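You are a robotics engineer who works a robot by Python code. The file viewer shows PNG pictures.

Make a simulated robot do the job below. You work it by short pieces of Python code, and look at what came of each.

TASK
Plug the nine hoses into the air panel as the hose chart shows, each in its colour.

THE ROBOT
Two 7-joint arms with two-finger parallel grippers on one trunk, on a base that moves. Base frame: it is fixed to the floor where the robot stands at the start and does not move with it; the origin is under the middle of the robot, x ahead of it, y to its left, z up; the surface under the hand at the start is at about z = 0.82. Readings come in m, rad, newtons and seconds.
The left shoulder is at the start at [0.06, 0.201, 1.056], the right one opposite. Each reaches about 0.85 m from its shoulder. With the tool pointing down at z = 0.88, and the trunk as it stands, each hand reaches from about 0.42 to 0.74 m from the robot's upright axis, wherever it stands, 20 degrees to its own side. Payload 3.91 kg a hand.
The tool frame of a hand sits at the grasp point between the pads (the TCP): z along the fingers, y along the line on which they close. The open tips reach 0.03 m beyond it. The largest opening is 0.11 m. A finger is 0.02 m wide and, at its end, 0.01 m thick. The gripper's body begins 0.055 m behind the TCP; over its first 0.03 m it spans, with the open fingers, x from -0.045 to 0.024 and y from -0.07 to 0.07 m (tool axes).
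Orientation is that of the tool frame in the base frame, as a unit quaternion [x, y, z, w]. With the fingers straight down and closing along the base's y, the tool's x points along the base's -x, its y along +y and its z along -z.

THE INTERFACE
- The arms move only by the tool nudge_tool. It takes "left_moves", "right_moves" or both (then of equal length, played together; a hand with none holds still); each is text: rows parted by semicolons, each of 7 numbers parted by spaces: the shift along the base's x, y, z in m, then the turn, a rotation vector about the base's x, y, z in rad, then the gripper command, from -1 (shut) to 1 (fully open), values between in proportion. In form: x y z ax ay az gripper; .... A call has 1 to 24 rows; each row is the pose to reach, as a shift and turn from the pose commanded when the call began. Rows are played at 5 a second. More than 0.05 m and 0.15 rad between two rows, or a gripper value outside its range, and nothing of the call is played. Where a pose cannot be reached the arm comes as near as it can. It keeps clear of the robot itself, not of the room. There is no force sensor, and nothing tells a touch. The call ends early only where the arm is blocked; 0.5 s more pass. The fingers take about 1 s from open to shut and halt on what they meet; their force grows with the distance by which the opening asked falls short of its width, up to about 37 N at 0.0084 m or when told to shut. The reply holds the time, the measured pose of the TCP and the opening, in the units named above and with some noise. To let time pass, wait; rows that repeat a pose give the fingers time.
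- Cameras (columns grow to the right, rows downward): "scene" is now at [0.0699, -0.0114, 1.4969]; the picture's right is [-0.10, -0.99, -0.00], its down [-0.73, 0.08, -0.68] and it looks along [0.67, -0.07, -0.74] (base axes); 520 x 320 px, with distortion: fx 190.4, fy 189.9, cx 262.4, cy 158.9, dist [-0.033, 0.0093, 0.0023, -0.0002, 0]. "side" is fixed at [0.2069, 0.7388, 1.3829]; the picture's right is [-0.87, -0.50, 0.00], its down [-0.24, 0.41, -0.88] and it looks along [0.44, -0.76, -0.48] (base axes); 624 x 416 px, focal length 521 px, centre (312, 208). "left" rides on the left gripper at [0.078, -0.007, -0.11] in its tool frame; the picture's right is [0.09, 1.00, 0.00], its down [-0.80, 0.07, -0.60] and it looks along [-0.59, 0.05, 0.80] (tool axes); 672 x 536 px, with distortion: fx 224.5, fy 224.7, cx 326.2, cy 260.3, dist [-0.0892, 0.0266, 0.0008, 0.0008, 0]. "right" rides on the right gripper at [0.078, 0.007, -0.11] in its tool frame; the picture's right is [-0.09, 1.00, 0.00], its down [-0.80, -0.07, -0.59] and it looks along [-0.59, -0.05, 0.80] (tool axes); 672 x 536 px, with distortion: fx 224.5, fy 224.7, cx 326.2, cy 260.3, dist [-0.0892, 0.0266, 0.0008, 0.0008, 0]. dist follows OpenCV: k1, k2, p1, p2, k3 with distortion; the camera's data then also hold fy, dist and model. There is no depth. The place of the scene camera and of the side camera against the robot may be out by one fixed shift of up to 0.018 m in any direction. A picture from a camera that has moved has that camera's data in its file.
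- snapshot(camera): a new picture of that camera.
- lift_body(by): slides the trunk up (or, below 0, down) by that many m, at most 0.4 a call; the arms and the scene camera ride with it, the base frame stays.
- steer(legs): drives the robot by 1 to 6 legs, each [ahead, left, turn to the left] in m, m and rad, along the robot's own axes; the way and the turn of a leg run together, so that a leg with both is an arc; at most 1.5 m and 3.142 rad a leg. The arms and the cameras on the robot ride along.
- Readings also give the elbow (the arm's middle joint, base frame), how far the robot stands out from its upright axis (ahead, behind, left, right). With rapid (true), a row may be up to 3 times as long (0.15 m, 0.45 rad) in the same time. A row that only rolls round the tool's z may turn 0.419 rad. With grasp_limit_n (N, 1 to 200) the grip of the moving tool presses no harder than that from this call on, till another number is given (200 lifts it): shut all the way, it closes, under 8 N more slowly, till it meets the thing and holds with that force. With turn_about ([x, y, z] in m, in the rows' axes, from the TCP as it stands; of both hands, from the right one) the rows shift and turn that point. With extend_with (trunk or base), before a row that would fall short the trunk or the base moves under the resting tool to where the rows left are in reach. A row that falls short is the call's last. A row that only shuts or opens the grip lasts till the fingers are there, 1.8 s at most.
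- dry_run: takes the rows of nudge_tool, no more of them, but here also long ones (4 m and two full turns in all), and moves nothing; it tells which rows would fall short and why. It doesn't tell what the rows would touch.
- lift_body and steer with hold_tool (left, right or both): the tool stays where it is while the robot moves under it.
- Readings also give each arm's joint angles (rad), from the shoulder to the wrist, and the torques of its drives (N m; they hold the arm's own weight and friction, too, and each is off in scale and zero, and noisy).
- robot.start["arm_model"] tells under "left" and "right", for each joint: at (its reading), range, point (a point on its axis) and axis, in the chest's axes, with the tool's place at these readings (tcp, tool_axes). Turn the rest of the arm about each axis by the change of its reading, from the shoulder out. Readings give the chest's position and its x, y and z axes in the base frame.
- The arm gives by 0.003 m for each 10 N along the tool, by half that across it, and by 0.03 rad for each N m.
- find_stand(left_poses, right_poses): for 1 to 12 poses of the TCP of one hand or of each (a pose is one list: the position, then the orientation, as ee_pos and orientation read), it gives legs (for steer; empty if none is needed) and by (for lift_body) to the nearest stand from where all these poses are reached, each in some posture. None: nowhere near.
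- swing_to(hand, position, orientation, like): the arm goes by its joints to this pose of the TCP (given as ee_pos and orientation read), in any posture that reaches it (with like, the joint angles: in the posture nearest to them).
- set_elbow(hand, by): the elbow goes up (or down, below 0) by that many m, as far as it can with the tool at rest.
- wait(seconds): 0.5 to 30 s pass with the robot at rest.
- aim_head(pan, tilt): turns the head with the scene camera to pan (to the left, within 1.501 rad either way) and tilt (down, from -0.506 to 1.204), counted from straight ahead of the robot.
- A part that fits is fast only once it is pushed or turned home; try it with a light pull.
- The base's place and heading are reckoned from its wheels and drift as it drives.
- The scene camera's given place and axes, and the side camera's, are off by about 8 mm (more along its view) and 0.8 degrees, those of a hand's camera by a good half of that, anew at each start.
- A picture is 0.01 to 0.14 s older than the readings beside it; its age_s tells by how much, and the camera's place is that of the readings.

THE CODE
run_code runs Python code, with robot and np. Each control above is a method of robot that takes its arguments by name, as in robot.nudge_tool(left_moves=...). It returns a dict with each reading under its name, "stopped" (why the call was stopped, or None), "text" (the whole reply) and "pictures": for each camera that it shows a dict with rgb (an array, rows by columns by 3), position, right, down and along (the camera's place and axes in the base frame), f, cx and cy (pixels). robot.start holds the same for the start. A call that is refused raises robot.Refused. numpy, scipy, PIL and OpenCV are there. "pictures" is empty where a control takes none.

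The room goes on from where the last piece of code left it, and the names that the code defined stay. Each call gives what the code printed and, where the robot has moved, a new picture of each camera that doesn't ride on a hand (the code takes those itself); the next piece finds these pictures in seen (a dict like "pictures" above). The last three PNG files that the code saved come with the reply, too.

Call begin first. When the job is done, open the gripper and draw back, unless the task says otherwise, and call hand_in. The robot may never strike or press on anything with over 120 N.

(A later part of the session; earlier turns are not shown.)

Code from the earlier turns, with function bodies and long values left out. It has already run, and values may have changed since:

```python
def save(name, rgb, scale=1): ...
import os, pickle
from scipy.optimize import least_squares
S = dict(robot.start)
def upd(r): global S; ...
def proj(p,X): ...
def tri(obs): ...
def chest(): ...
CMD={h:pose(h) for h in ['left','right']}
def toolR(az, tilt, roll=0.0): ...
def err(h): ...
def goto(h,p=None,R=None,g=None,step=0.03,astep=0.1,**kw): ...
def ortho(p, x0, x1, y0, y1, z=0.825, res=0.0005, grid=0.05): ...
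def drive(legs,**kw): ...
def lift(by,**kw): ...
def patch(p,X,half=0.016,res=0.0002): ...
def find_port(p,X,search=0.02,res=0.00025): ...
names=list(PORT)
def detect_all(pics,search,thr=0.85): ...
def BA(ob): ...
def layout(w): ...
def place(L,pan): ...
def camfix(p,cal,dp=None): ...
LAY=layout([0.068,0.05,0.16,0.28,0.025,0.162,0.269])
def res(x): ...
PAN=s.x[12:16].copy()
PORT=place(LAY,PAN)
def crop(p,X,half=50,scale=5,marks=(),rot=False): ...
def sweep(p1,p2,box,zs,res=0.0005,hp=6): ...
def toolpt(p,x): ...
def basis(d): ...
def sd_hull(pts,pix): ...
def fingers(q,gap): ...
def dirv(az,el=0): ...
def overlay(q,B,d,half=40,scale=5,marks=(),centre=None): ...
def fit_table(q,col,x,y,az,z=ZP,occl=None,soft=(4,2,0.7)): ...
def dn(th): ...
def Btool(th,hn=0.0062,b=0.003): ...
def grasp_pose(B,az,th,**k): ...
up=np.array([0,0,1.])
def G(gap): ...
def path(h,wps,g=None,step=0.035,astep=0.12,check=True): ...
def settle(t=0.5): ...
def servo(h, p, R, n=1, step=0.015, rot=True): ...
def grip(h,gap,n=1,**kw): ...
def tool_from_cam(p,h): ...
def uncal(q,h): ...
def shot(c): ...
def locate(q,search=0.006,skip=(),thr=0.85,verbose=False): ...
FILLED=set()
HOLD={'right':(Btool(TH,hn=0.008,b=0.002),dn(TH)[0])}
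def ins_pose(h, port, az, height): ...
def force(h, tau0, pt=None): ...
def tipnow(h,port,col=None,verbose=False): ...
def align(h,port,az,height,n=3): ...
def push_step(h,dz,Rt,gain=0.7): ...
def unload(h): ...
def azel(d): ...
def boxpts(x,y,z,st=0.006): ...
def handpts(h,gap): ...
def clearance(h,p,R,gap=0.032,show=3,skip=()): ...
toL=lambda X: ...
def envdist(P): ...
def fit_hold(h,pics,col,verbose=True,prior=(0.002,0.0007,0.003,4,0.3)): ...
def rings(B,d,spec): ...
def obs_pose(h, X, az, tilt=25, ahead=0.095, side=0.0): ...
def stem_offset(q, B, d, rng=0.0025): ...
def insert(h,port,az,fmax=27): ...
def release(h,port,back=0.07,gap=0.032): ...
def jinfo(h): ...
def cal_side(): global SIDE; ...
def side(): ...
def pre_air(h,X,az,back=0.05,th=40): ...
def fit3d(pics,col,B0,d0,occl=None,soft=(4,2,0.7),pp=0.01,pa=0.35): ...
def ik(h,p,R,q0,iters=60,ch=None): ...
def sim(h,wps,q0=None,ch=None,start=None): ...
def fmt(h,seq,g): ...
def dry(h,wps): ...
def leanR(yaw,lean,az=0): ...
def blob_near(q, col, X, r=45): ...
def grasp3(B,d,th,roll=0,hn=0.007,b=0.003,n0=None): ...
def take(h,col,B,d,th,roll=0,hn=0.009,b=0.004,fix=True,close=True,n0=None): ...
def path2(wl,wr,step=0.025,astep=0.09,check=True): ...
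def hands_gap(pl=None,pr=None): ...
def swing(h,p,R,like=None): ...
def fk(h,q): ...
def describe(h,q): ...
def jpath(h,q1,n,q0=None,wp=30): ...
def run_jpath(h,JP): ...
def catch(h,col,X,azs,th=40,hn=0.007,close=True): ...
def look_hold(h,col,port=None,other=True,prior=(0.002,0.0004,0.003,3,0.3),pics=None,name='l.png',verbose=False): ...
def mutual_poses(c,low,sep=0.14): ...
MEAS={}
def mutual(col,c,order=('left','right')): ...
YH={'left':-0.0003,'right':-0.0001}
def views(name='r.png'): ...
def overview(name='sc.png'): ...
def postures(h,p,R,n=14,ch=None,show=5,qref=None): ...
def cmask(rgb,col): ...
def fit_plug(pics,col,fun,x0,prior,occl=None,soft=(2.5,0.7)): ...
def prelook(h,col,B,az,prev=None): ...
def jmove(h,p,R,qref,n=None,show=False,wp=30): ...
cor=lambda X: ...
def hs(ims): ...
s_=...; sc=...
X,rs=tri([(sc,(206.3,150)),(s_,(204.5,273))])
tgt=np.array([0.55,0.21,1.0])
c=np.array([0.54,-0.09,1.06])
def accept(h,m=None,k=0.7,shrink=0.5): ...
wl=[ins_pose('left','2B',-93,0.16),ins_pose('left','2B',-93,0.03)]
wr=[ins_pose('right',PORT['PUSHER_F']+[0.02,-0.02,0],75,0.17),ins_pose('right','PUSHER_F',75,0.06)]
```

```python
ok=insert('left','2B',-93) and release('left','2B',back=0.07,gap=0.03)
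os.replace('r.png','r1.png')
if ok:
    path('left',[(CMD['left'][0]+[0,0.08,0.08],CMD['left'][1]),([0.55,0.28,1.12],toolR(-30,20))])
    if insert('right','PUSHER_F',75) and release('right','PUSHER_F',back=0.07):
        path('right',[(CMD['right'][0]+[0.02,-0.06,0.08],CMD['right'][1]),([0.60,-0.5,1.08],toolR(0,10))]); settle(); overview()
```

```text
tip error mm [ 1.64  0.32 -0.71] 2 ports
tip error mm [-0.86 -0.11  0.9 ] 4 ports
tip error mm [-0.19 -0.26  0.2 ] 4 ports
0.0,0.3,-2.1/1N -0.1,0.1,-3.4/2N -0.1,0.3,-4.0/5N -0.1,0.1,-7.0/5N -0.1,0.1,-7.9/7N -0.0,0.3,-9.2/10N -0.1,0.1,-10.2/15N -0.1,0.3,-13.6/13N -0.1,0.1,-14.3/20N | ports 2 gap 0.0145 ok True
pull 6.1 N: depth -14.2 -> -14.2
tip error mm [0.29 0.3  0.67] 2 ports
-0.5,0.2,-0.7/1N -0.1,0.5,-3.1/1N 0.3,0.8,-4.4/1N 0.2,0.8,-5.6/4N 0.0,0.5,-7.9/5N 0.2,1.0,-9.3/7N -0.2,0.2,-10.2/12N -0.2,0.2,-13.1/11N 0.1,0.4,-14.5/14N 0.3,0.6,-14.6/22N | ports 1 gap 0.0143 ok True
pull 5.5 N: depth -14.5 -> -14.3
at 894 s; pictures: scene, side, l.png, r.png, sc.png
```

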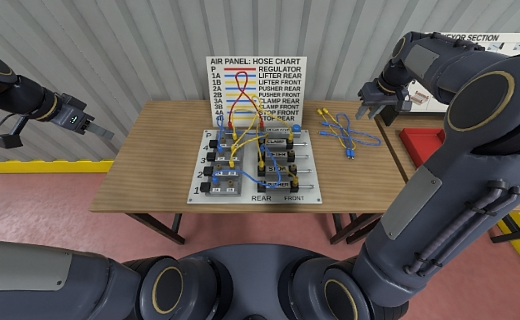

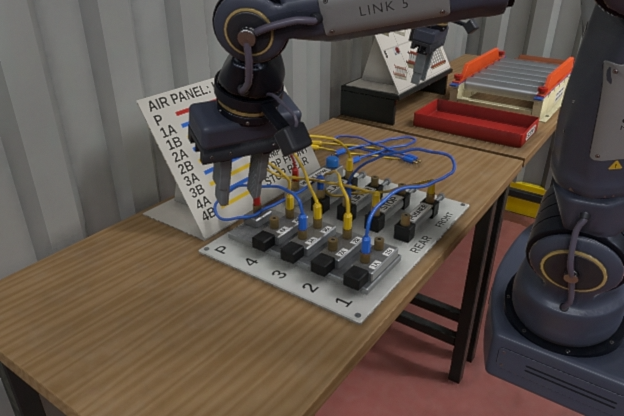

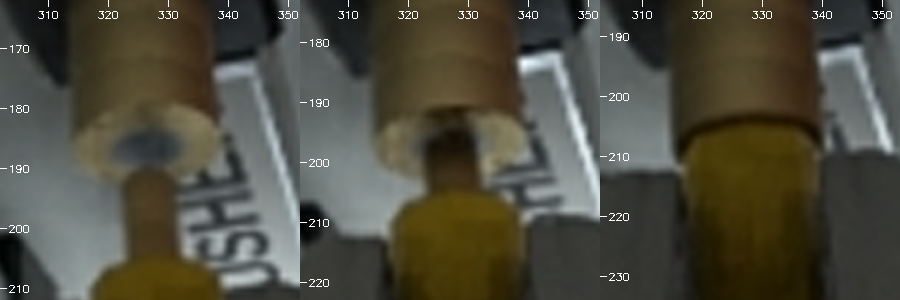

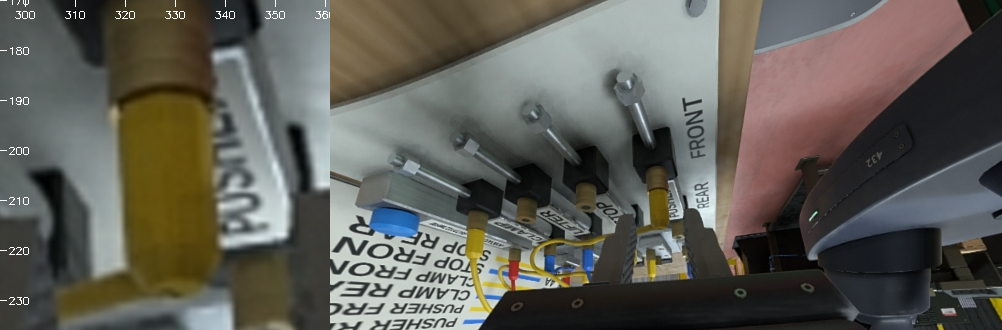

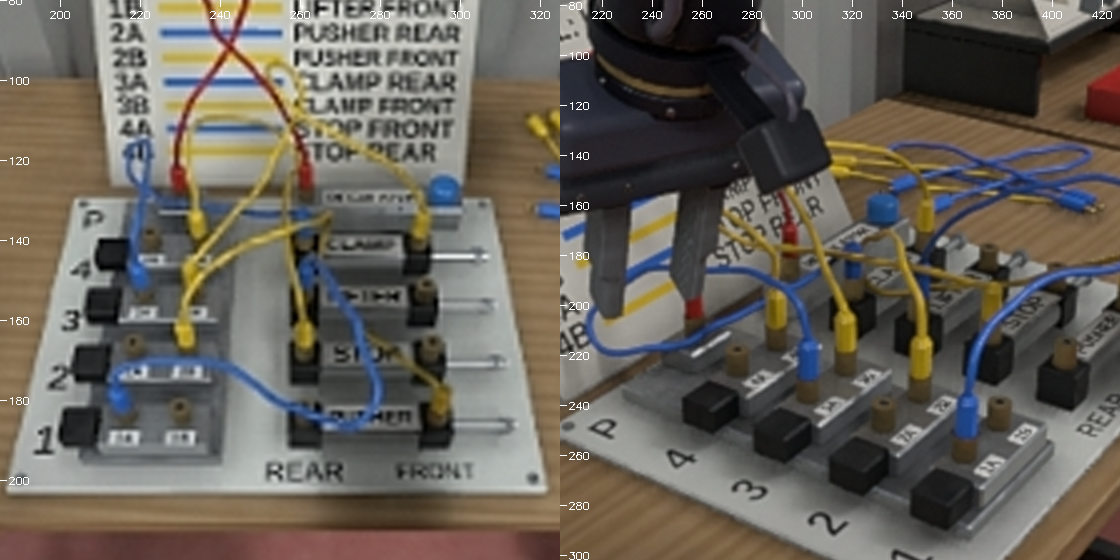

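```python
path('right',[([0.68,-0.55,0.93],toolR(-5,5))],g=1.0); settle(); a=shot('right'); jinfo('right')
path('right',[([0.65,-0.57,0.93],toolR(-85,5))]); settle(); b=shot('right')
save('l.png',hs([ortho(q,0.57,0.78,-0.64,-0.48,z=0.83,res=0.0003,grid=0.02) for q in(a,b)]))
```

```text
right q [0.026, 0.894, -0.565, 1.014, 0.152, 1.098, -0.422] elbow [0.405, -0.4132, 1.2508]
at 899 s; pictures: scene, side, l.png
```

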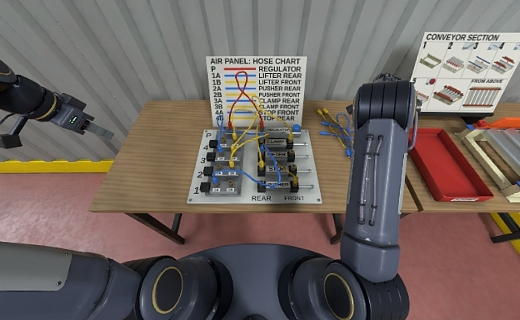

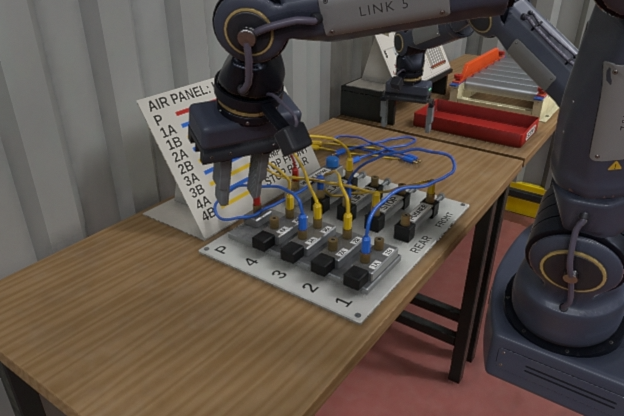

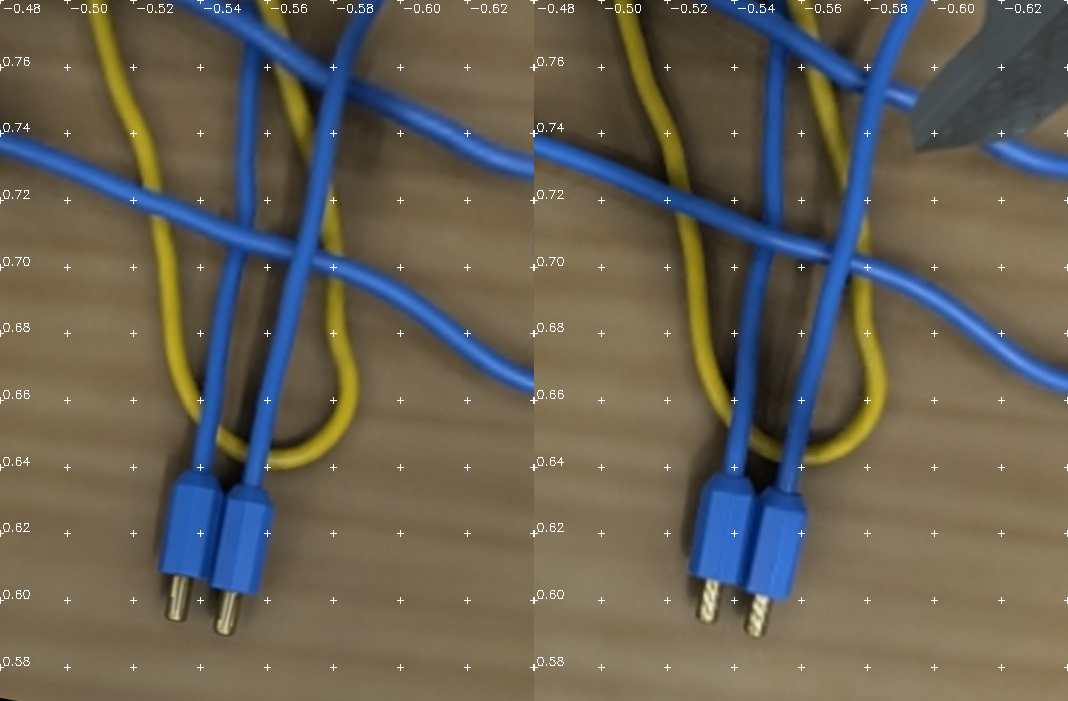

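```python
R=toolR(-13,0); tipat=lambda X,R: np.array(X)-R.apply([0,0,0.03])
P0=np.array([0.675,-0.5645,0.8295])
path('right',[(tipat(P0+up*0.035,R),R)],g=G(0.013)); settle(); q=shot('right'); tau0=np.array(S['right_joint torques'])
for k in(0.015,0.006,0): goto('right',tipat(P0+up*k,R),R,step=0.008); print(force('right',tau0))
q2=shot('right'); g=grip('right',0,2,grasp_limit_n=15); print('gap',g)
if 0.002<g<0.007:
    goto('right',CMD['right'][0]+up*0.025,step=0.01); R2=toolR(-95,0)
    path('right',[(tipat([0.60,-0.585,0.86],toolR(-45,0)),toolR(-45,0)),(tipat([0.545,-0.58,0.85],R2),R2),(tipat([0.545,-0.58,0.825],R2),R2)],step=0.01,astep=0.06)
    grip('right',0.025,2,grasp_limit_n=200); goto('right',CMD['right'][0]+up*0.10,step=0.02); path('right',[([0.60,-0.55,0.99],toolR(-10,0))],g=1.0); settle(); a=shot('right')
    save('l.png',hs([ortho(a,0.46,0.80,-0.72,-0.42,z=0.828,res=0.0006),crop(q2,[330,220],60,4)]))
```

```text
[-0.2743  0.0747  0.1762]
[-0.1958  0.0869  0.4087]
[-0.164   0.092  -0.1673]
gap 0.0054
at 924 s; pictures: scene, side, l.png
```

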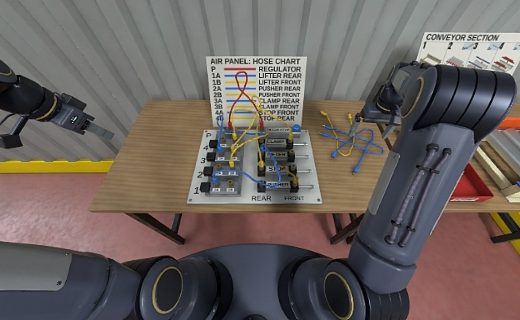

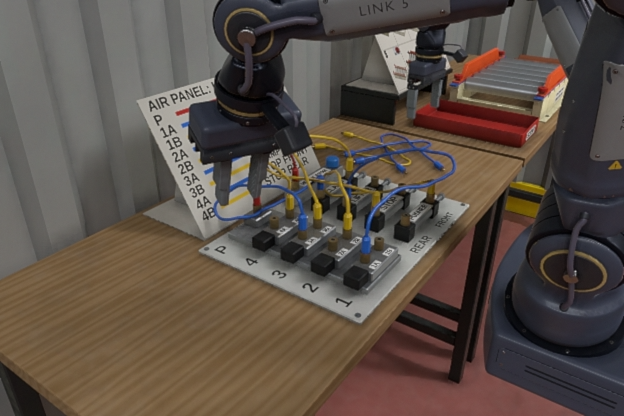

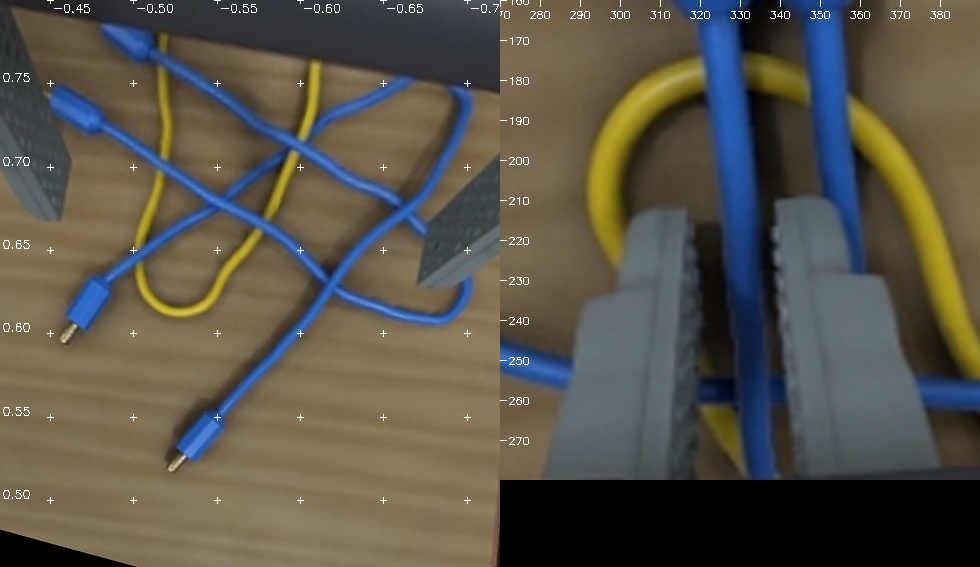

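```python
B,az=fit_table(a,'blue',0.538,-0.54,139); save('l.png',overlay(a,B,dirv(az),40,4))
for th in(40,44):
    gp,gR=grasp_pose(B,az,th); Q=postures('right',gp,gR,show=2); Q2=postures('right',gp+up*0.08,gR,show=1,n=6)
```

```text
plug 0.5379 -0.5391 az 139.0  rms 0.158
cost 0.86 [ 0.43  1.21 -0.26  0.63  0.05  1.93  0.15] elbow [ 0.42 -0.5   1.12]
at 924 s; pictures: l.png
```

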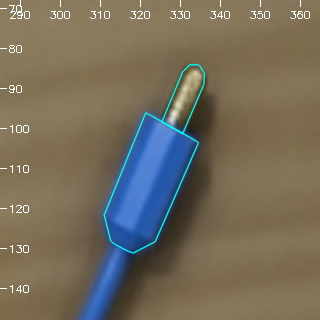

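```python
cp,cR=chest()
for dz,dxy in[(0.08,(0,0)),(0.08,(0.03,-0.06))]:
    ch=(cp+np.r_[dxy,dz],cR)
    for th in(40,44):
        gp,gR=grasp_pose(B,az,th); print(dz,dxy,th); Q=postures('right',gp,gR,show=1,n=5,ch=ch); Q2=postures('right',gp+up*0.04,gR,show=1,n=5,ch=ch)
```

```text
0.08 (0, 0) 40
0.08 (0, 0) 44
cost 0.71 [ 0.48  1.41 -0.27  0.48  0.07  1.88  0.13] elbow [ 0.43 -0.5   1.14]
cost 0.74 [ 0.45  1.3  -0.27  0.57  0.06  1.9   0.14] elbow [ 0.43 -0.5   1.17]
0.08 (0.03, -0.06) 40
cost 0.22 [ 0.4   1.28 -0.26  0.87  0.09  1.71  0.17] elbow [ 0.46 -0.54  1.19]
cost 0.28 [ 0.38  1.18 -0.25  0.93  0.08  1.74  0.19] elbow [ 0.46 -0.54  1.22]
0.08 (0.03, -0.06) 44
cost 0.07 [ 0.36  1.23 -0.32  0.96  0.12  1.6   0.15] elbow [ 0.47 -0.54  1.21]
cost 0.11 [ 0.34  1.13 -0.3   1.02  0.1   1.64  0.17] elbow [ 0.46 -0.54  1.24]
at 924 s; pictures: none, as the robot has not moved
```

```python
path('right',[([0.56,-0.48,1.08],toolR(-5,0))])
lift(0.075); drive([[0.02,-0.09,0.0]]); print(S['chest position'],S['trunk travel left (down, up)'])
def repan(pics,search=0.012):
    global PAN,PORT
    ob=[]
    for q in pics:
        ks=[];uvs=[]
        for k in names:
            if k in FILLED: continue
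            d_=find_port(q,PORT[k],search)
            if d_ and d_[1]>0.88: ks.append(k); uvs.append(d_[0])
        print(q['cam'],ks)
        if ks: ob.append((q,ks,np.array(uvs)))
    def f(x):
        P=place(LAY,np.array([x[0],x[1],PAN[2],x[2]])); o=[]
        for i,(q,ks,uvs) in enumerate(ob):
            dp=x[3+6*i:9+6*i]; o+=[((proj(camfix(q,np.zeros(6),dp),np.array([P[k] for k in ks]))-uvs)/0.2).ravel(),dp[:3]/0.0005,dp[3:]/0.0015]
        return np.concatenate(o)
    r=least_squares(f,np.r_[PAN[0],PAN[1],PAN[3],np.zeros(6*len(ob))],loss='soft_l1',f_scale=1.5,x_scale=0.001)
    new=np.array([r.x[0],r.x[1],PAN[2],r.x[2]]); print('panel shift',(new-PAN)*1000,'rms',np.sqrt(np.mean(r.fun**2))); PAN=new; PORT=place(LAY,PAN)
pics=[]
for p_,az_,t_ in[([0.58,-0.30,1.07],75,0),([0.60,-0.30,1.08],20,-5),([0.55,-0.26,1.09],50,0)]:
    if path('right',[(p_,toolR(az_,t_))]): settle(); pics.append(shot('right'))
path('right',[([0.56,-0.5,1.10],toolR(-5,0))])
for p_,az_,t_ in[([0.60,0.03,1.06],-90,0),([0.60,0.0,1.08],-40,0),([0.62,0.02,1.08],-70,-8)]:
    if path('left',[(np.array(p_)+[0,0,0.05],toolR(az_,t_)),(p_,toolR(az_,t_))],g=1.0): settle(); pics.append(shot('left'))
path('left',[([0.58,0.05,1.14],toolR(-40,0)),([0.52,0.15,1.18],toolR(-20,20))])
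repan(pics)
```

```text
base [0.1182, -0.1927, -0.081]
[0.1202, -0.196, 1.1323] [-0.576, 0.014]
right ['STOP_F', 'LIFTER_F']
right ['1B', '2A', 'PUSHER_R', 'STOP_F', 'LIFTER_F']
right ['PUSHER_R', 'STOP_F', 'LIFTER_F']
left ['2A', '4A', 'PUSHER_R']
left ['2A', '4A', 'PUSHER_R', 'STOP_F']
left ['1B', '2A', '4A']
panel shift [-0.4023 -0.263   0.      1.3221] rms 0.4537024083622535
at 952 s; pictures: scene, side
```

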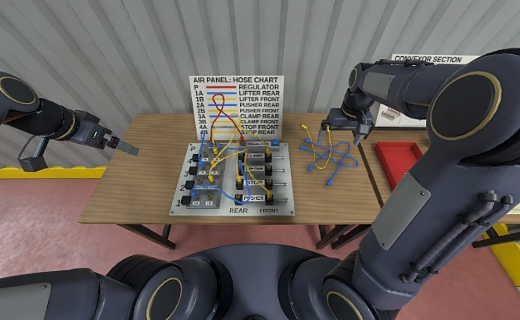

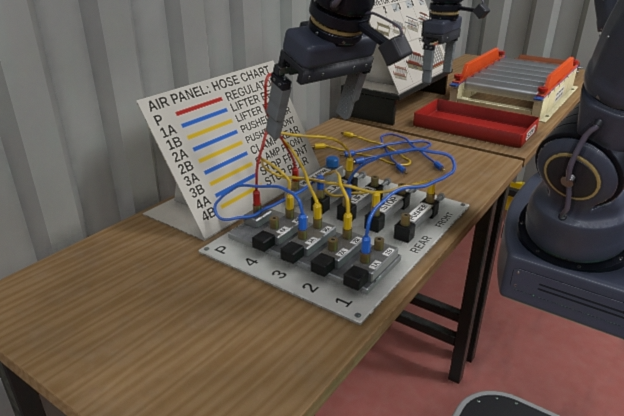

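```python
gp,gR=grasp_pose(B,az,41); Q=postures('right',gp,gR,show=1,n=5)
wp=[([0.56,-0.55,1.0],toolR(-41,-15)),(gp+up*0.08,gR),(gp+up*0.035,gR)]; sim('right',wp+[(gp,gR)])
if path('right',wp,g=G(0.034)): jinfo('right'); B,az=prelook('right','blue',B,az,a)
```

```text
cost 0.17 [ 0.34  1.27 -0.23  0.9   0.11  1.68  0.24] elbow [ 0.45 -0.56  1.19]
[-0.22  0.76 -0.76  1.48  0.25  1.2   0.15] err 0.0000 margin 0.81
[ 0.15  1.15 -0.56  1.    0.33  1.79  0.12] err 0.0000 margin 0.22
[ 0.19  1.24 -0.54  0.95  0.34  1.74  0.11] err 0.0000 margin 0.27
[ 0.23  1.31 -0.53  0.9   0.35  1.71  0.11] err 0.0000 margin 0.30
right q [0.173, 1.234, -0.576, 0.97, 0.368, 1.735, 0.094] elbow [0.4692, -0.5165, 1.2214]
plug 0.5386 -0.5383 az 139.6  rms 0.132
plug [ 0.5387 -0.5389  0.8308] az 139.3 el -9.1 rms 0.163
at 955 s; pictures: scene, side, l.png
```

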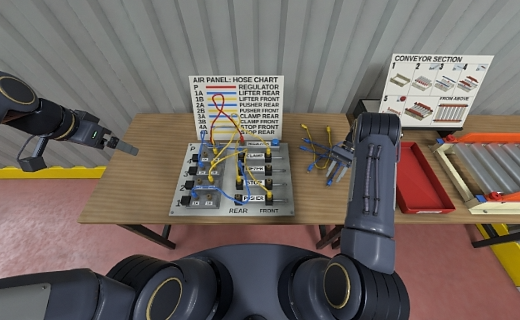

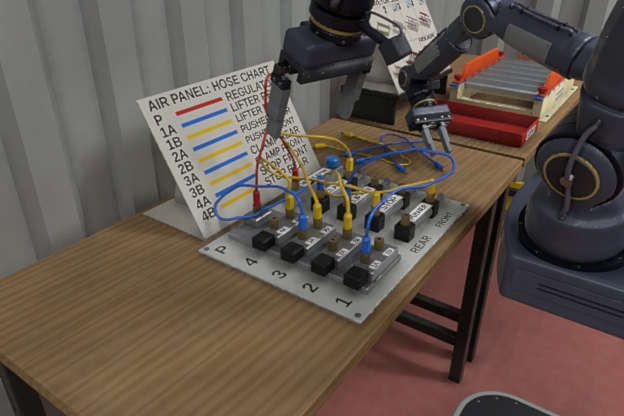

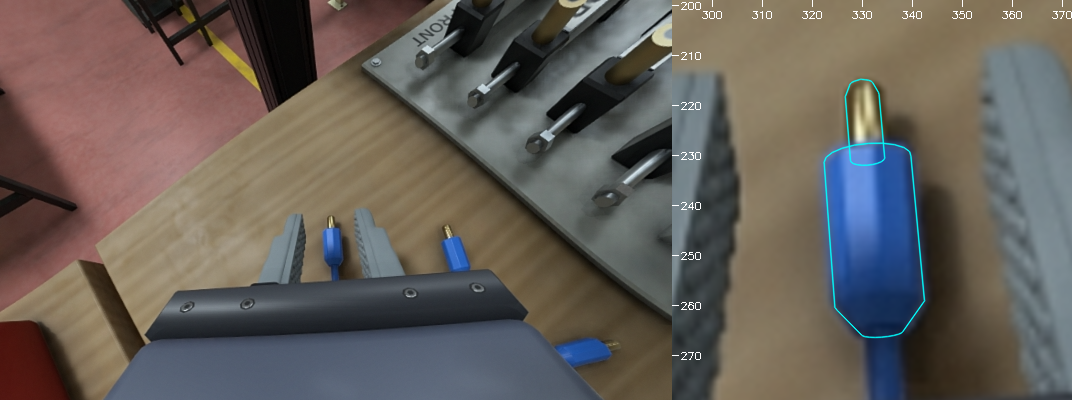

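```python
ok=take('right','blue',np.array([0.5386,-0.5386,0.8290]),dirv(139.4,-3),41,hn=0.0075); print(ok)
upd(robot.aim_head(pan=-0.45,tilt=0.85))
if ok:
    goto('right',CMD['right'][0]+up*0.06,step=0.02); ims=[]
    wp=[([0.60,-0.58,1.08],toolR(-41,0)),([0.66,-0.58,1.22],leanR(-20,25,-15)),([0.64,-0.56,1.30],toolR(0,38)),([0.62,-0.54,1.37],toolR(5,42))]
    sim('right',wp)
    for w in wp:
        if not path('right',[w],step=0.015,astep=0.07): break
        settle(); ims.append(crop(side(),[385,130],65,2.6))
    save('r.png',hs(ims)); jinfo('right'); sc=shot('scene'); save('sc.png',sc['rgb'],2)
```

```text
last fix y,d mm [ 0.2 -0.6] yaw -0.4 rms 0.13
gap 0.0141 F [-0.5  0.3 -0.6]
hold change n,y,d (mm) [ 0.01 -0.03 -0.91] pitch,yaw [ 0. -0.] rms 0.113
True
[-0.35  0.64 -0.85  1.39  0.15  1.16  0.22] err 0.0000 margin 0.85
[-0.49  0.44 -0.82  1.28  0.03  1.02 -0.02] err 0.0000 margin 0.99
[-0.58  0.2  -0.75  1.35 -0.02  0.95 -0.31] err 0.0001 margin 1.06
[-0.67  0.12 -0.72  1.25 -0.07  1.08 -0.31] err 0.0002 margin 0.93
right q [-0.658, 0.106, -0.684, 1.248, -0.098, 1.086, -0.286] elbow [0.1817, -0.4985, 1.4533]
at 977 s; pictures: scene, side, l.png, r.png, sc.png
```

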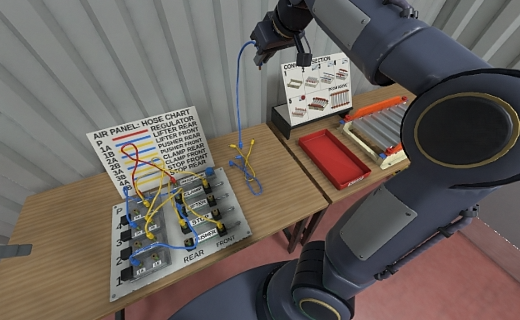

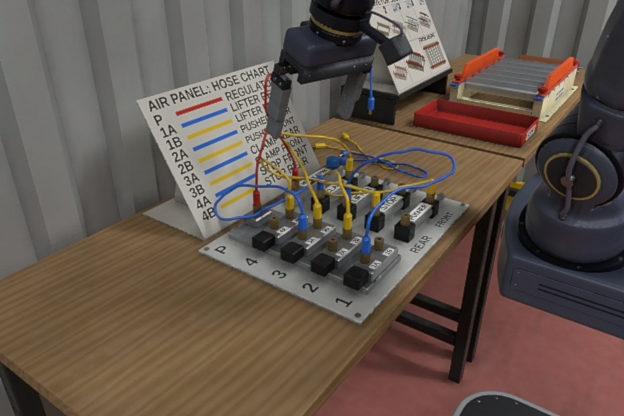

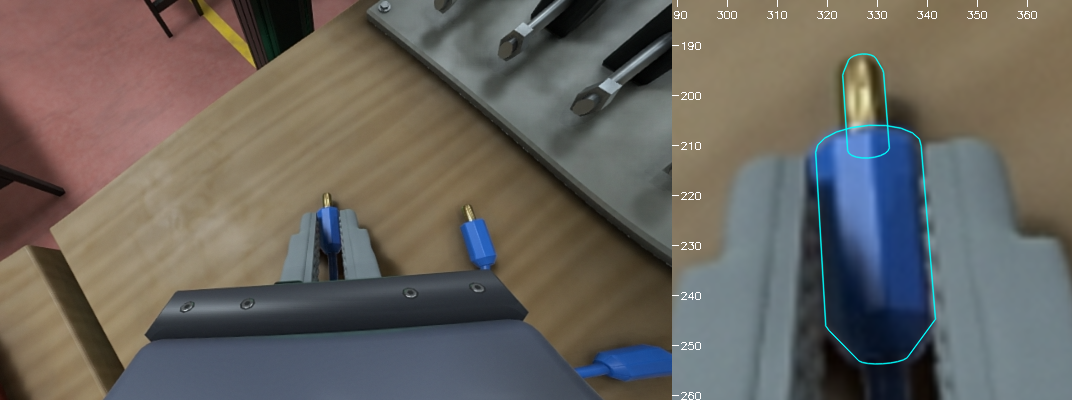

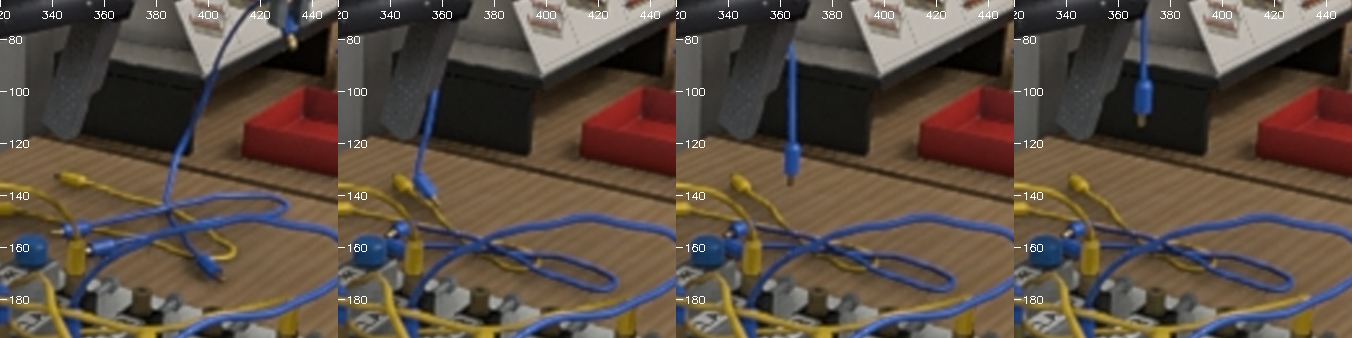

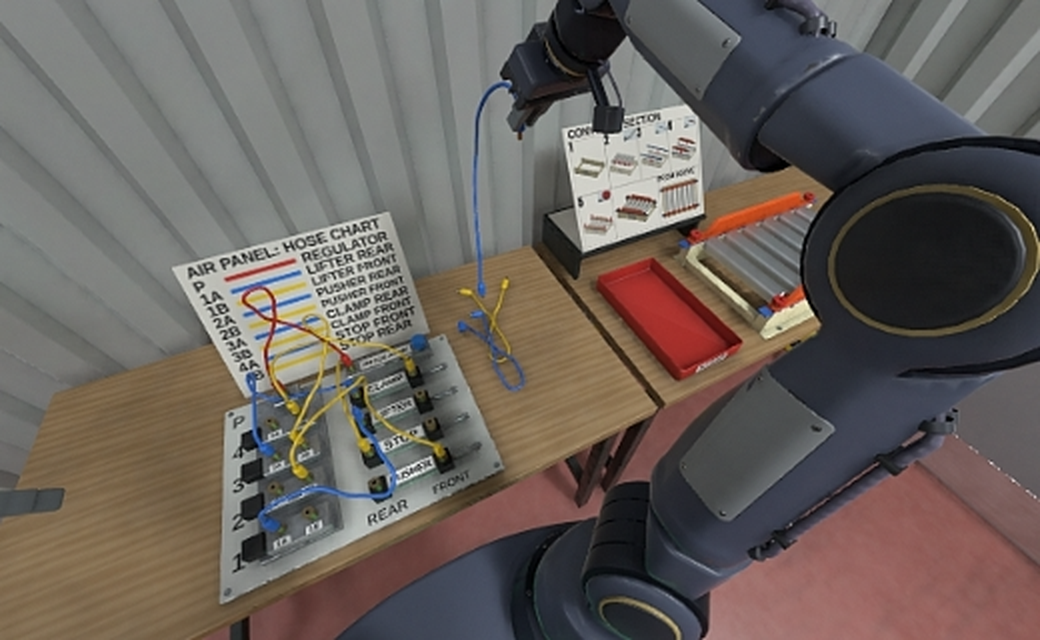

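```python
s_=side(); X,rs=tri([(sc,(241,144)),(s_,(371.3,102))]); print(X,rs)
tgt=np.array([0.58,-0.52,1.06])
print(path('right',[(CMD['right'][0]+tgt-X,toolR(5,45))],step=0.015)); settle(2); jinfo('right')
path('left',[([0.52,-0.1,1.2],toolR(-60,40))],g=G(0.09))
pics=[]
for az_ in(-85,-35):
    p_,R_=pre_air('left',tgt,az_,0.08); sim('left',[(p_,R_)])
    if path('left',[(p_,R_)]): settle(); pics.append(shot('left'))
X,rs=tri([(q,blob_near(q,'blue',tgt)) for q in pics]); print(X,rs)
B,d=fit3d(pics,'blue',X,[0,0,-1]); save('l2.png',hs([overlay(q,B,d,60,4) for q in pics]))
```

```text
[ 0.7109 -0.46    1.0027] [array([0.9, 1.7]), array([-2.1, -2.4])]
True
right q [-0.728, -0.279, -0.548, 1.278, -0.379, 1.339, -0.232] elbow [0.0778, -0.5672, 1.413]
[-0.7   0.85 -0.12  1.48  0.55  0.59 -1.21] err 0.0001 margin 1.18
[-1.61  1.11 -0.9   1.62  0.67  0.4  -0.01] err 0.0000 margin 0.64
[ 0.5823 -0.5398  1.0433] [array([-0. , -0.7]), array([-0.1,  0.7])]
plug [ 0.5825 -0.54    1.0423] az -66.7 el -86.5 rms 0.175
at 992 s; pictures: scene, side, l2.png
```

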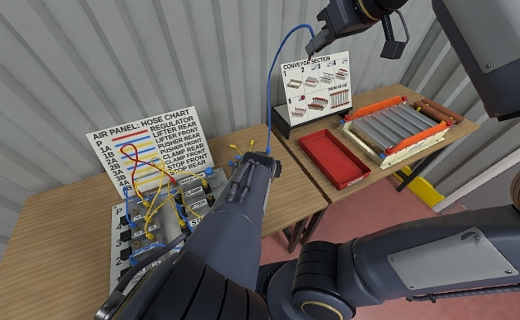

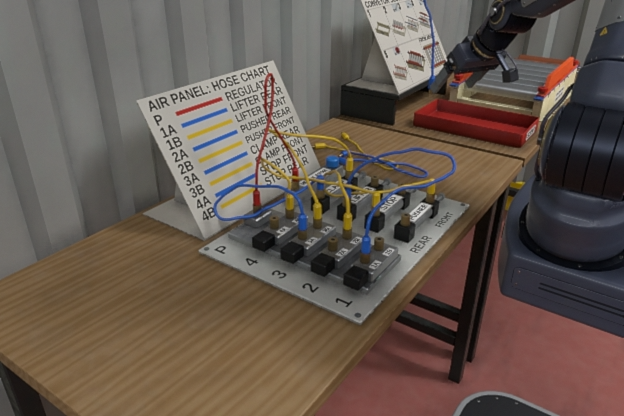

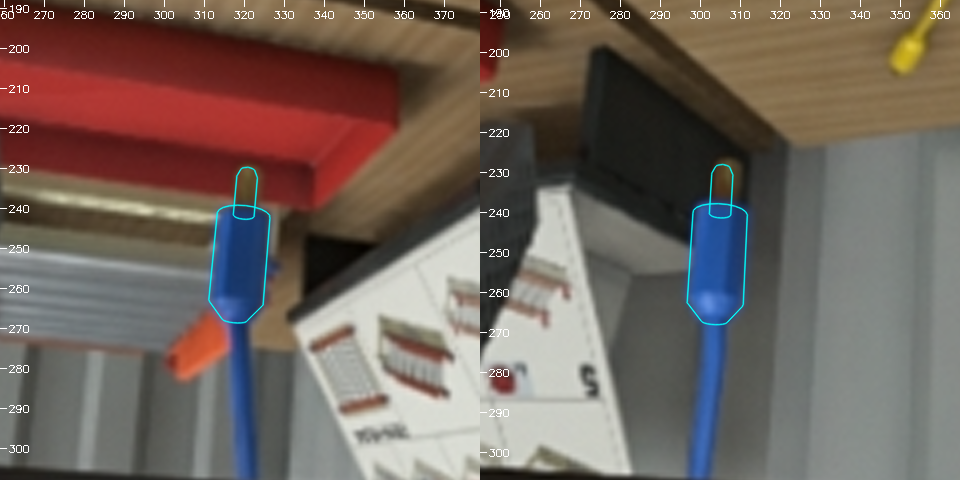

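```python
d=d+np.array([0,0,-1.]); d/=np.linalg.norm(d); n0=-dirv(-50); gp,gR=grasp3(B,d,40,0,0.008,0.004,n0)
if path('left',[(gp+n0*0.04,gR)],g=G(0.04)): print(take('left','blue',B,d,40,hn=0.008,n0=n0))
jinfo('left')
```

```text
last fix y,d mm [0.4 0.8] yaw 0.7 rms 0.17
gap 0.0146 F [ 0.2 -0.3 -0.6]
hold change n,y,d (mm) [ 0.02  0.19 -2.52] pitch,yaw [ 0. -0.] rms 0.161
True
left q [-1.164, 1.112, -0.471, 1.321, 0.319, 0.33, -0.124] elbow [0.2978, -0.2176, 1.3662]
at 997 s; pictures: scene, side, l.png
```

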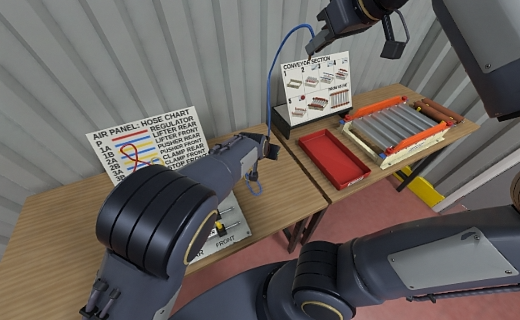

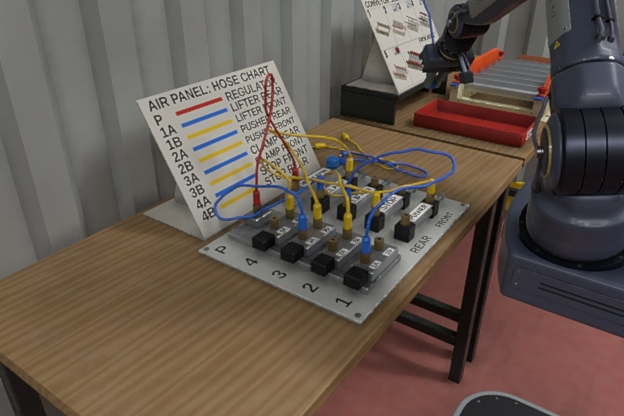

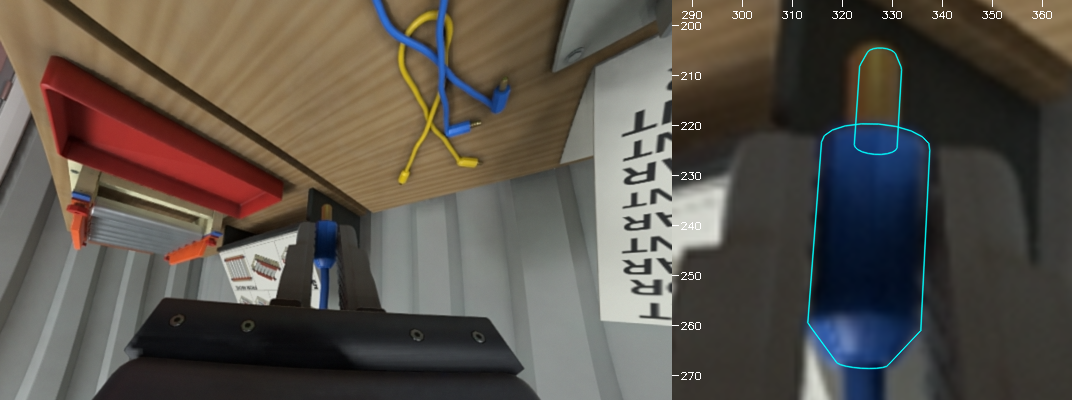

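```python
wl=[([0.56,-0.42,1.15],toolR(-60,40)),([0.56,-0.14,1.17],toolR(-50,40))]; wr=[([0.52,-0.58,1.40],toolR(15,45)),([0.54,-0.36,1.25],toolR(40,40))]
print([hands_gap(a_,b_) for a_,b_ in zip(wl,wr)]); path2(wl,wr)
c=np.array([0.57,-0.17,1.07]); mutual('blue',c); upd(robot.aim_head(pan=0.15,tilt=0.95)); jinfo('left'); jinfo('right')
def overview(name='sc.png'):
    save(name,hs([crop(shot('scene'),(PORT['3B']+PORT['STOP_R'])/2+up*0.02,62,4.5),crop(side(),[325,190],124,2.25)]))
overview()
```

```text
[np.float64(0.18056164214624687), np.float64(0.14676459851005552)]
hold change n,y,d (mm) [-0.1  -0.12 -0.23] pitch,yaw [ 1.1 -0.1] rms 0.204
left stem offsets (n,y) own/other mm [[-0.02, -0.4], [0.28, -0.11]]
hold change n,y,d (mm) [-1.32 -0.2  -0.13] pitch,yaw [-0.3 -0. ] rms 0.108
right stem offsets (n,y) own/other mm [[0.0, -0.1], [0.09, 0.03]]
left q [-0.548, 0.005, -0.435, 2.073, 0.176, 0.567, -0.855] elbow [0.2057, 0.117, 1.4488]
right q [-0.782, 0.302, -0.426, 2.084, 0.438, 0.293, -0.881] elbow [0.2291, -0.4502, 1.4616]
at 1010 s; pictures: scene, side, l.png, r.png, sc.png
```

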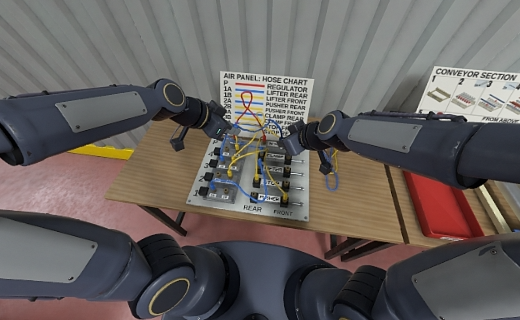

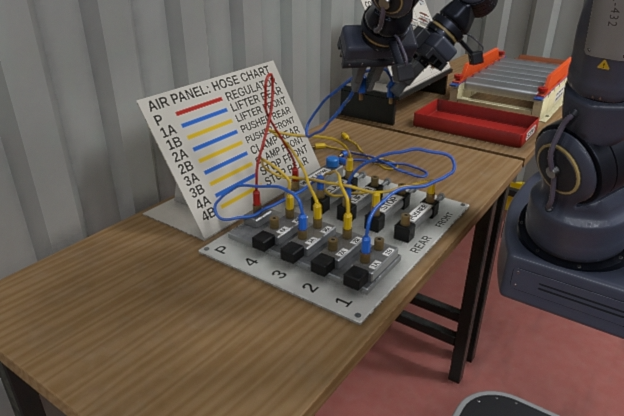

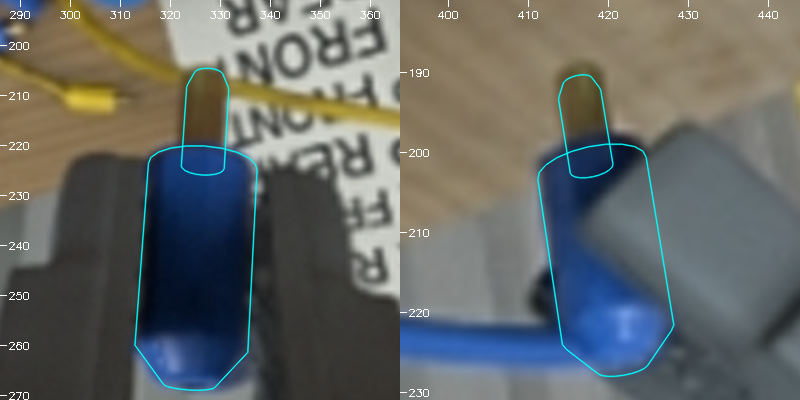

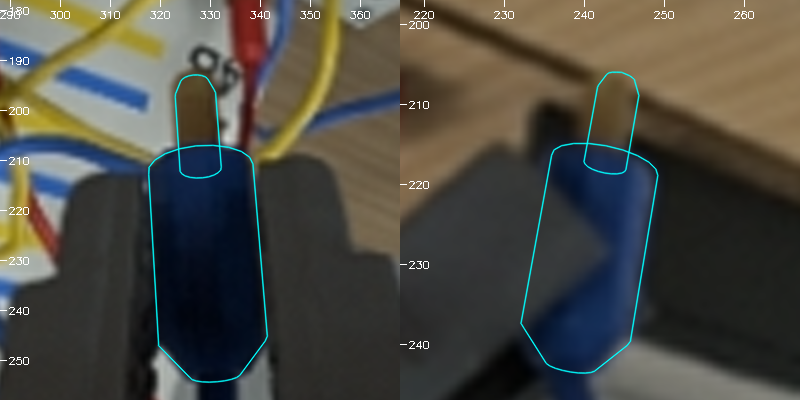

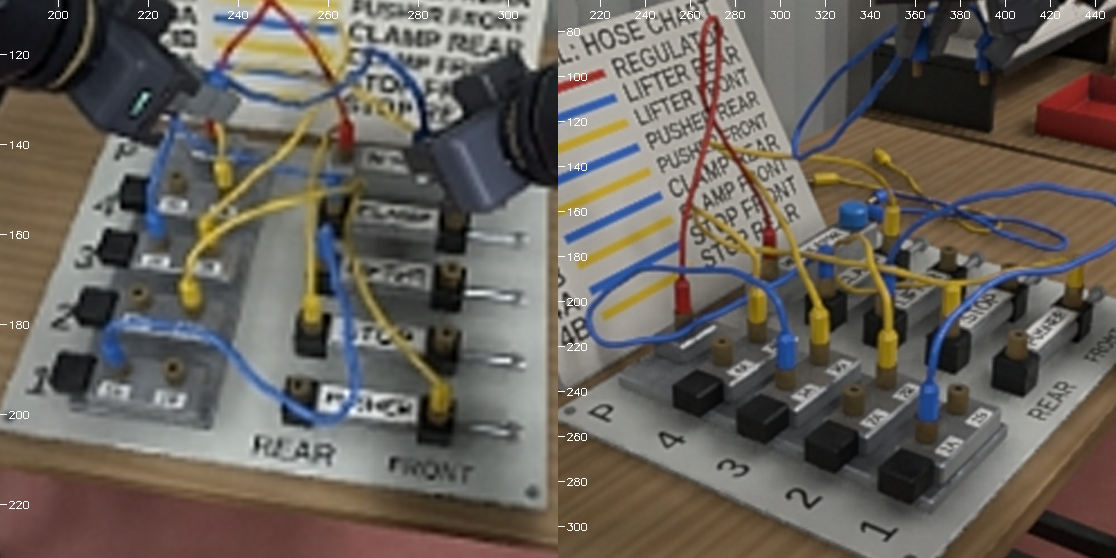

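```python
accept('left'); accept('right')
AZ=-92; off=dirv(85)*0.075
wl=[ins_pose('left',PORT['3A']+[0,0.02,0],-80,0.20),ins_pose('left',PORT['4A']+off,AZ,0.15),ins_pose('left',PORT['4A']+off,AZ,0.008)]
wr=[ins_pose('right',[0.58,-0.24,0.8826],55,0.20),ins_pose('right',[0.60,-0.22,0.8826],60,0.18),ins_pose('right',[0.60,-0.22,0.8826],60,0.15)]
print([hands_gap(a_,b_) for a_,b_ in zip(wl,wr)],clearance('left',*wl[-1],0.015,3),clearance('left',*ins_pose('left','4A',AZ,-0.015),0.03,4,skip=['4A']))
path2(wl,wr,step=0.02); settle(); views(); overview()
```

```text
[np.float64(0.2358846367220639), np.float64(0.28509682906793804), np.float64(0.3041113536744472)] [(48.7, 'finger', 'valves'), (68.3, 'finger', '4A'), (74.3, 'finger', '3A')] [(21.0, 'finger', 'valves'), (27.1, 'finger', '3A'), (33.7, 'finger', 'P'), (33.9, 'finger', '4B')]
at 1017 s; pictures: scene, side, r.png, sc.png
```

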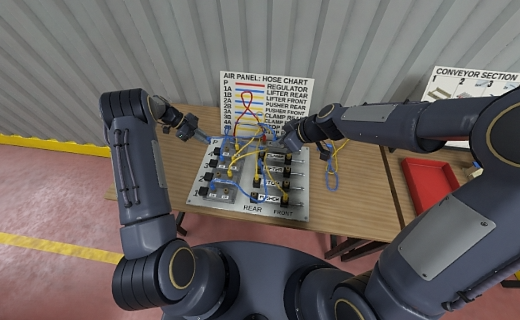

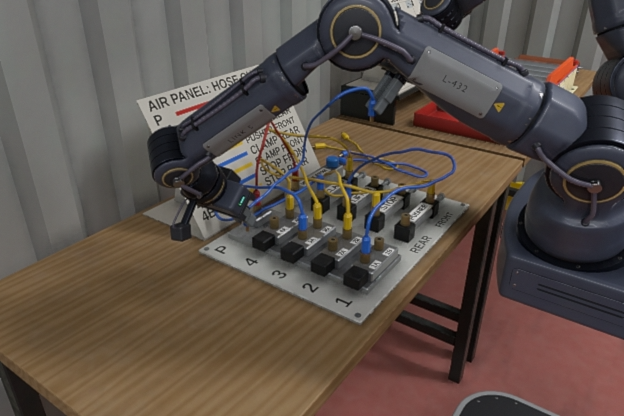

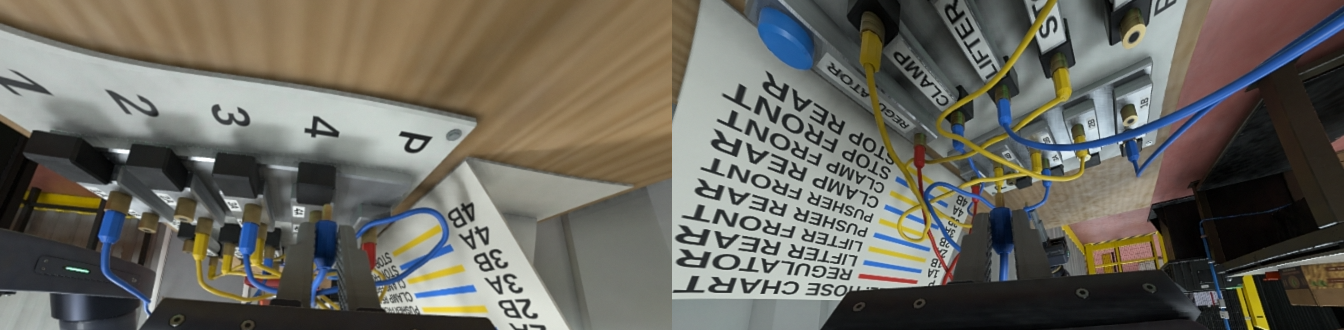

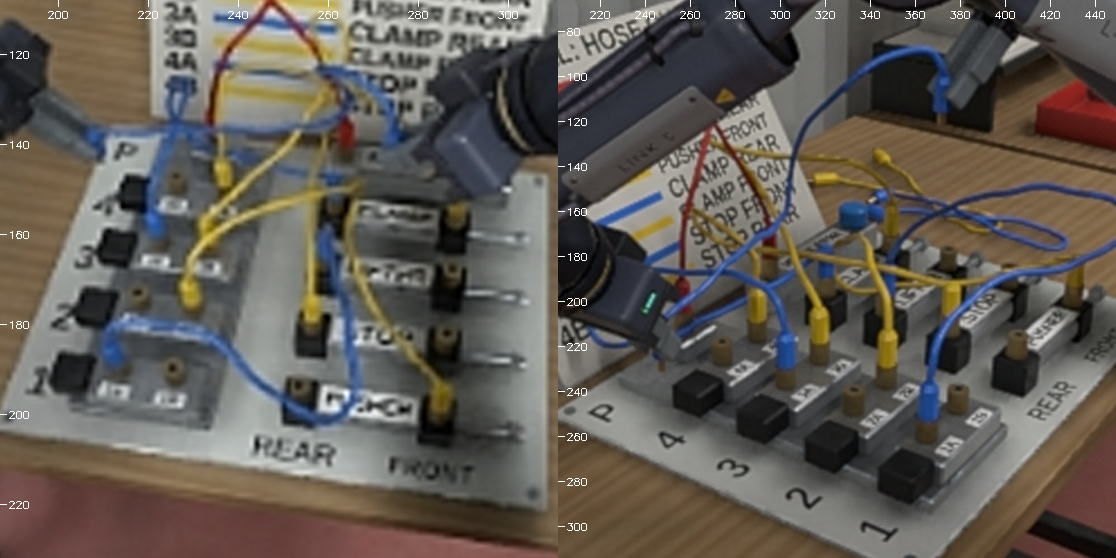

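```python
tau0=np.array(S['left_joint torques']); ims=[]
for k in(0.6,0.3,0.0):
    path2([ins_pose('left',PORT['4A']+off*k,AZ,0.007)],[ins_pose('right',np.array([0.59,-0.28,0.8826])+off*k*0.8,65,0.14)],step=0.01); settle()
    print(np.round(force('left',tau0),1),err('left')[0]); ims.append(crop(shot('left'),[330,220],90,2.4))
save('l.png',hs(ims)); overview()
```

```text
[0.1 0.6 0.6] [ 1.7567  1.5884 -0.5628]
[0.1 0.8 1.1] [ 1.4177  1.6028 -1.7628]
[0.1 1.2 1.7] [ 0.9787  1.7172 -1.3628]
at 1022 s; pictures: scene, side, l.png, sc.png
```

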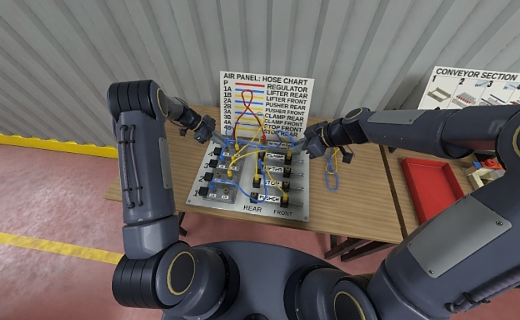

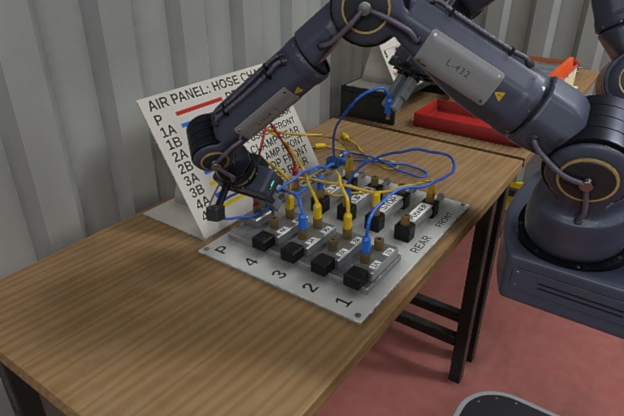

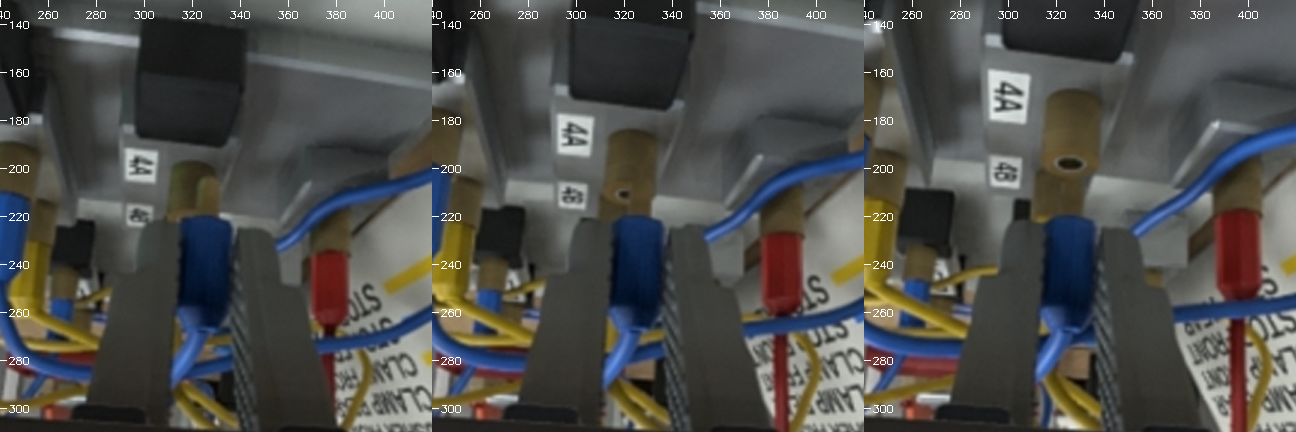

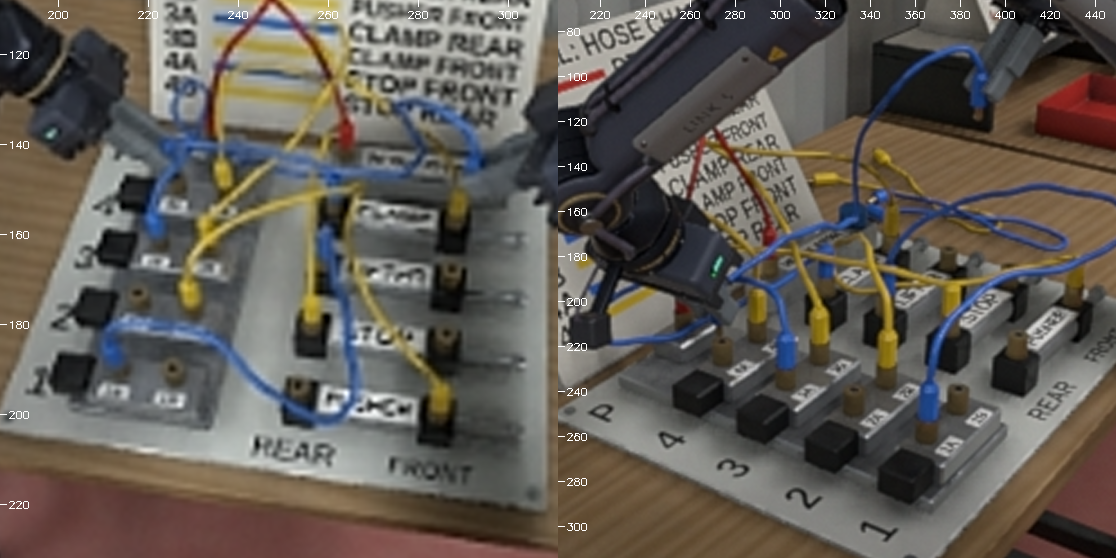

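```python
if insert('left','4A',AZ) and release('left','4A',back=0.035,gap=0.028):
    path('left',[(CMD['left'][0]+dirv(85)*0.07+up*0.01,CMD['left'][1]),(CMD['left'][0]+dirv(85)*0.12+up*0.12,CMD['left'][1])],step=0.015); overview()
```

```text
tip error mm [ 0.66  2.09 -0.7 ] 2 ports
tip error mm [ 0.45 -0.16 -0.77] 3 ports
tip error mm [-0.37  0.14  0.51] 3 ports
0.3,0.1,-1.0/-0N -0.1,-0.2,-3.1/2N -0.0,0.1,-4.3/3N -0.2,-0.0,-5.7/5N 0.1,0.2,-8.3/5N 0.3,0.4,-9.0/8N -0.0,-0.1,-10.1/13N -0.1,-0.0,-13.5/12N -0.3,-0.2,-15.0/12N -0.4,-0.7,-15.1/20N | ports 1 gap 0.0145 ok True
pull 9.8 N: depth -15.1 -> -14.9
at 1036 s; pictures: scene, side, l.png, r.png, sc.png
```

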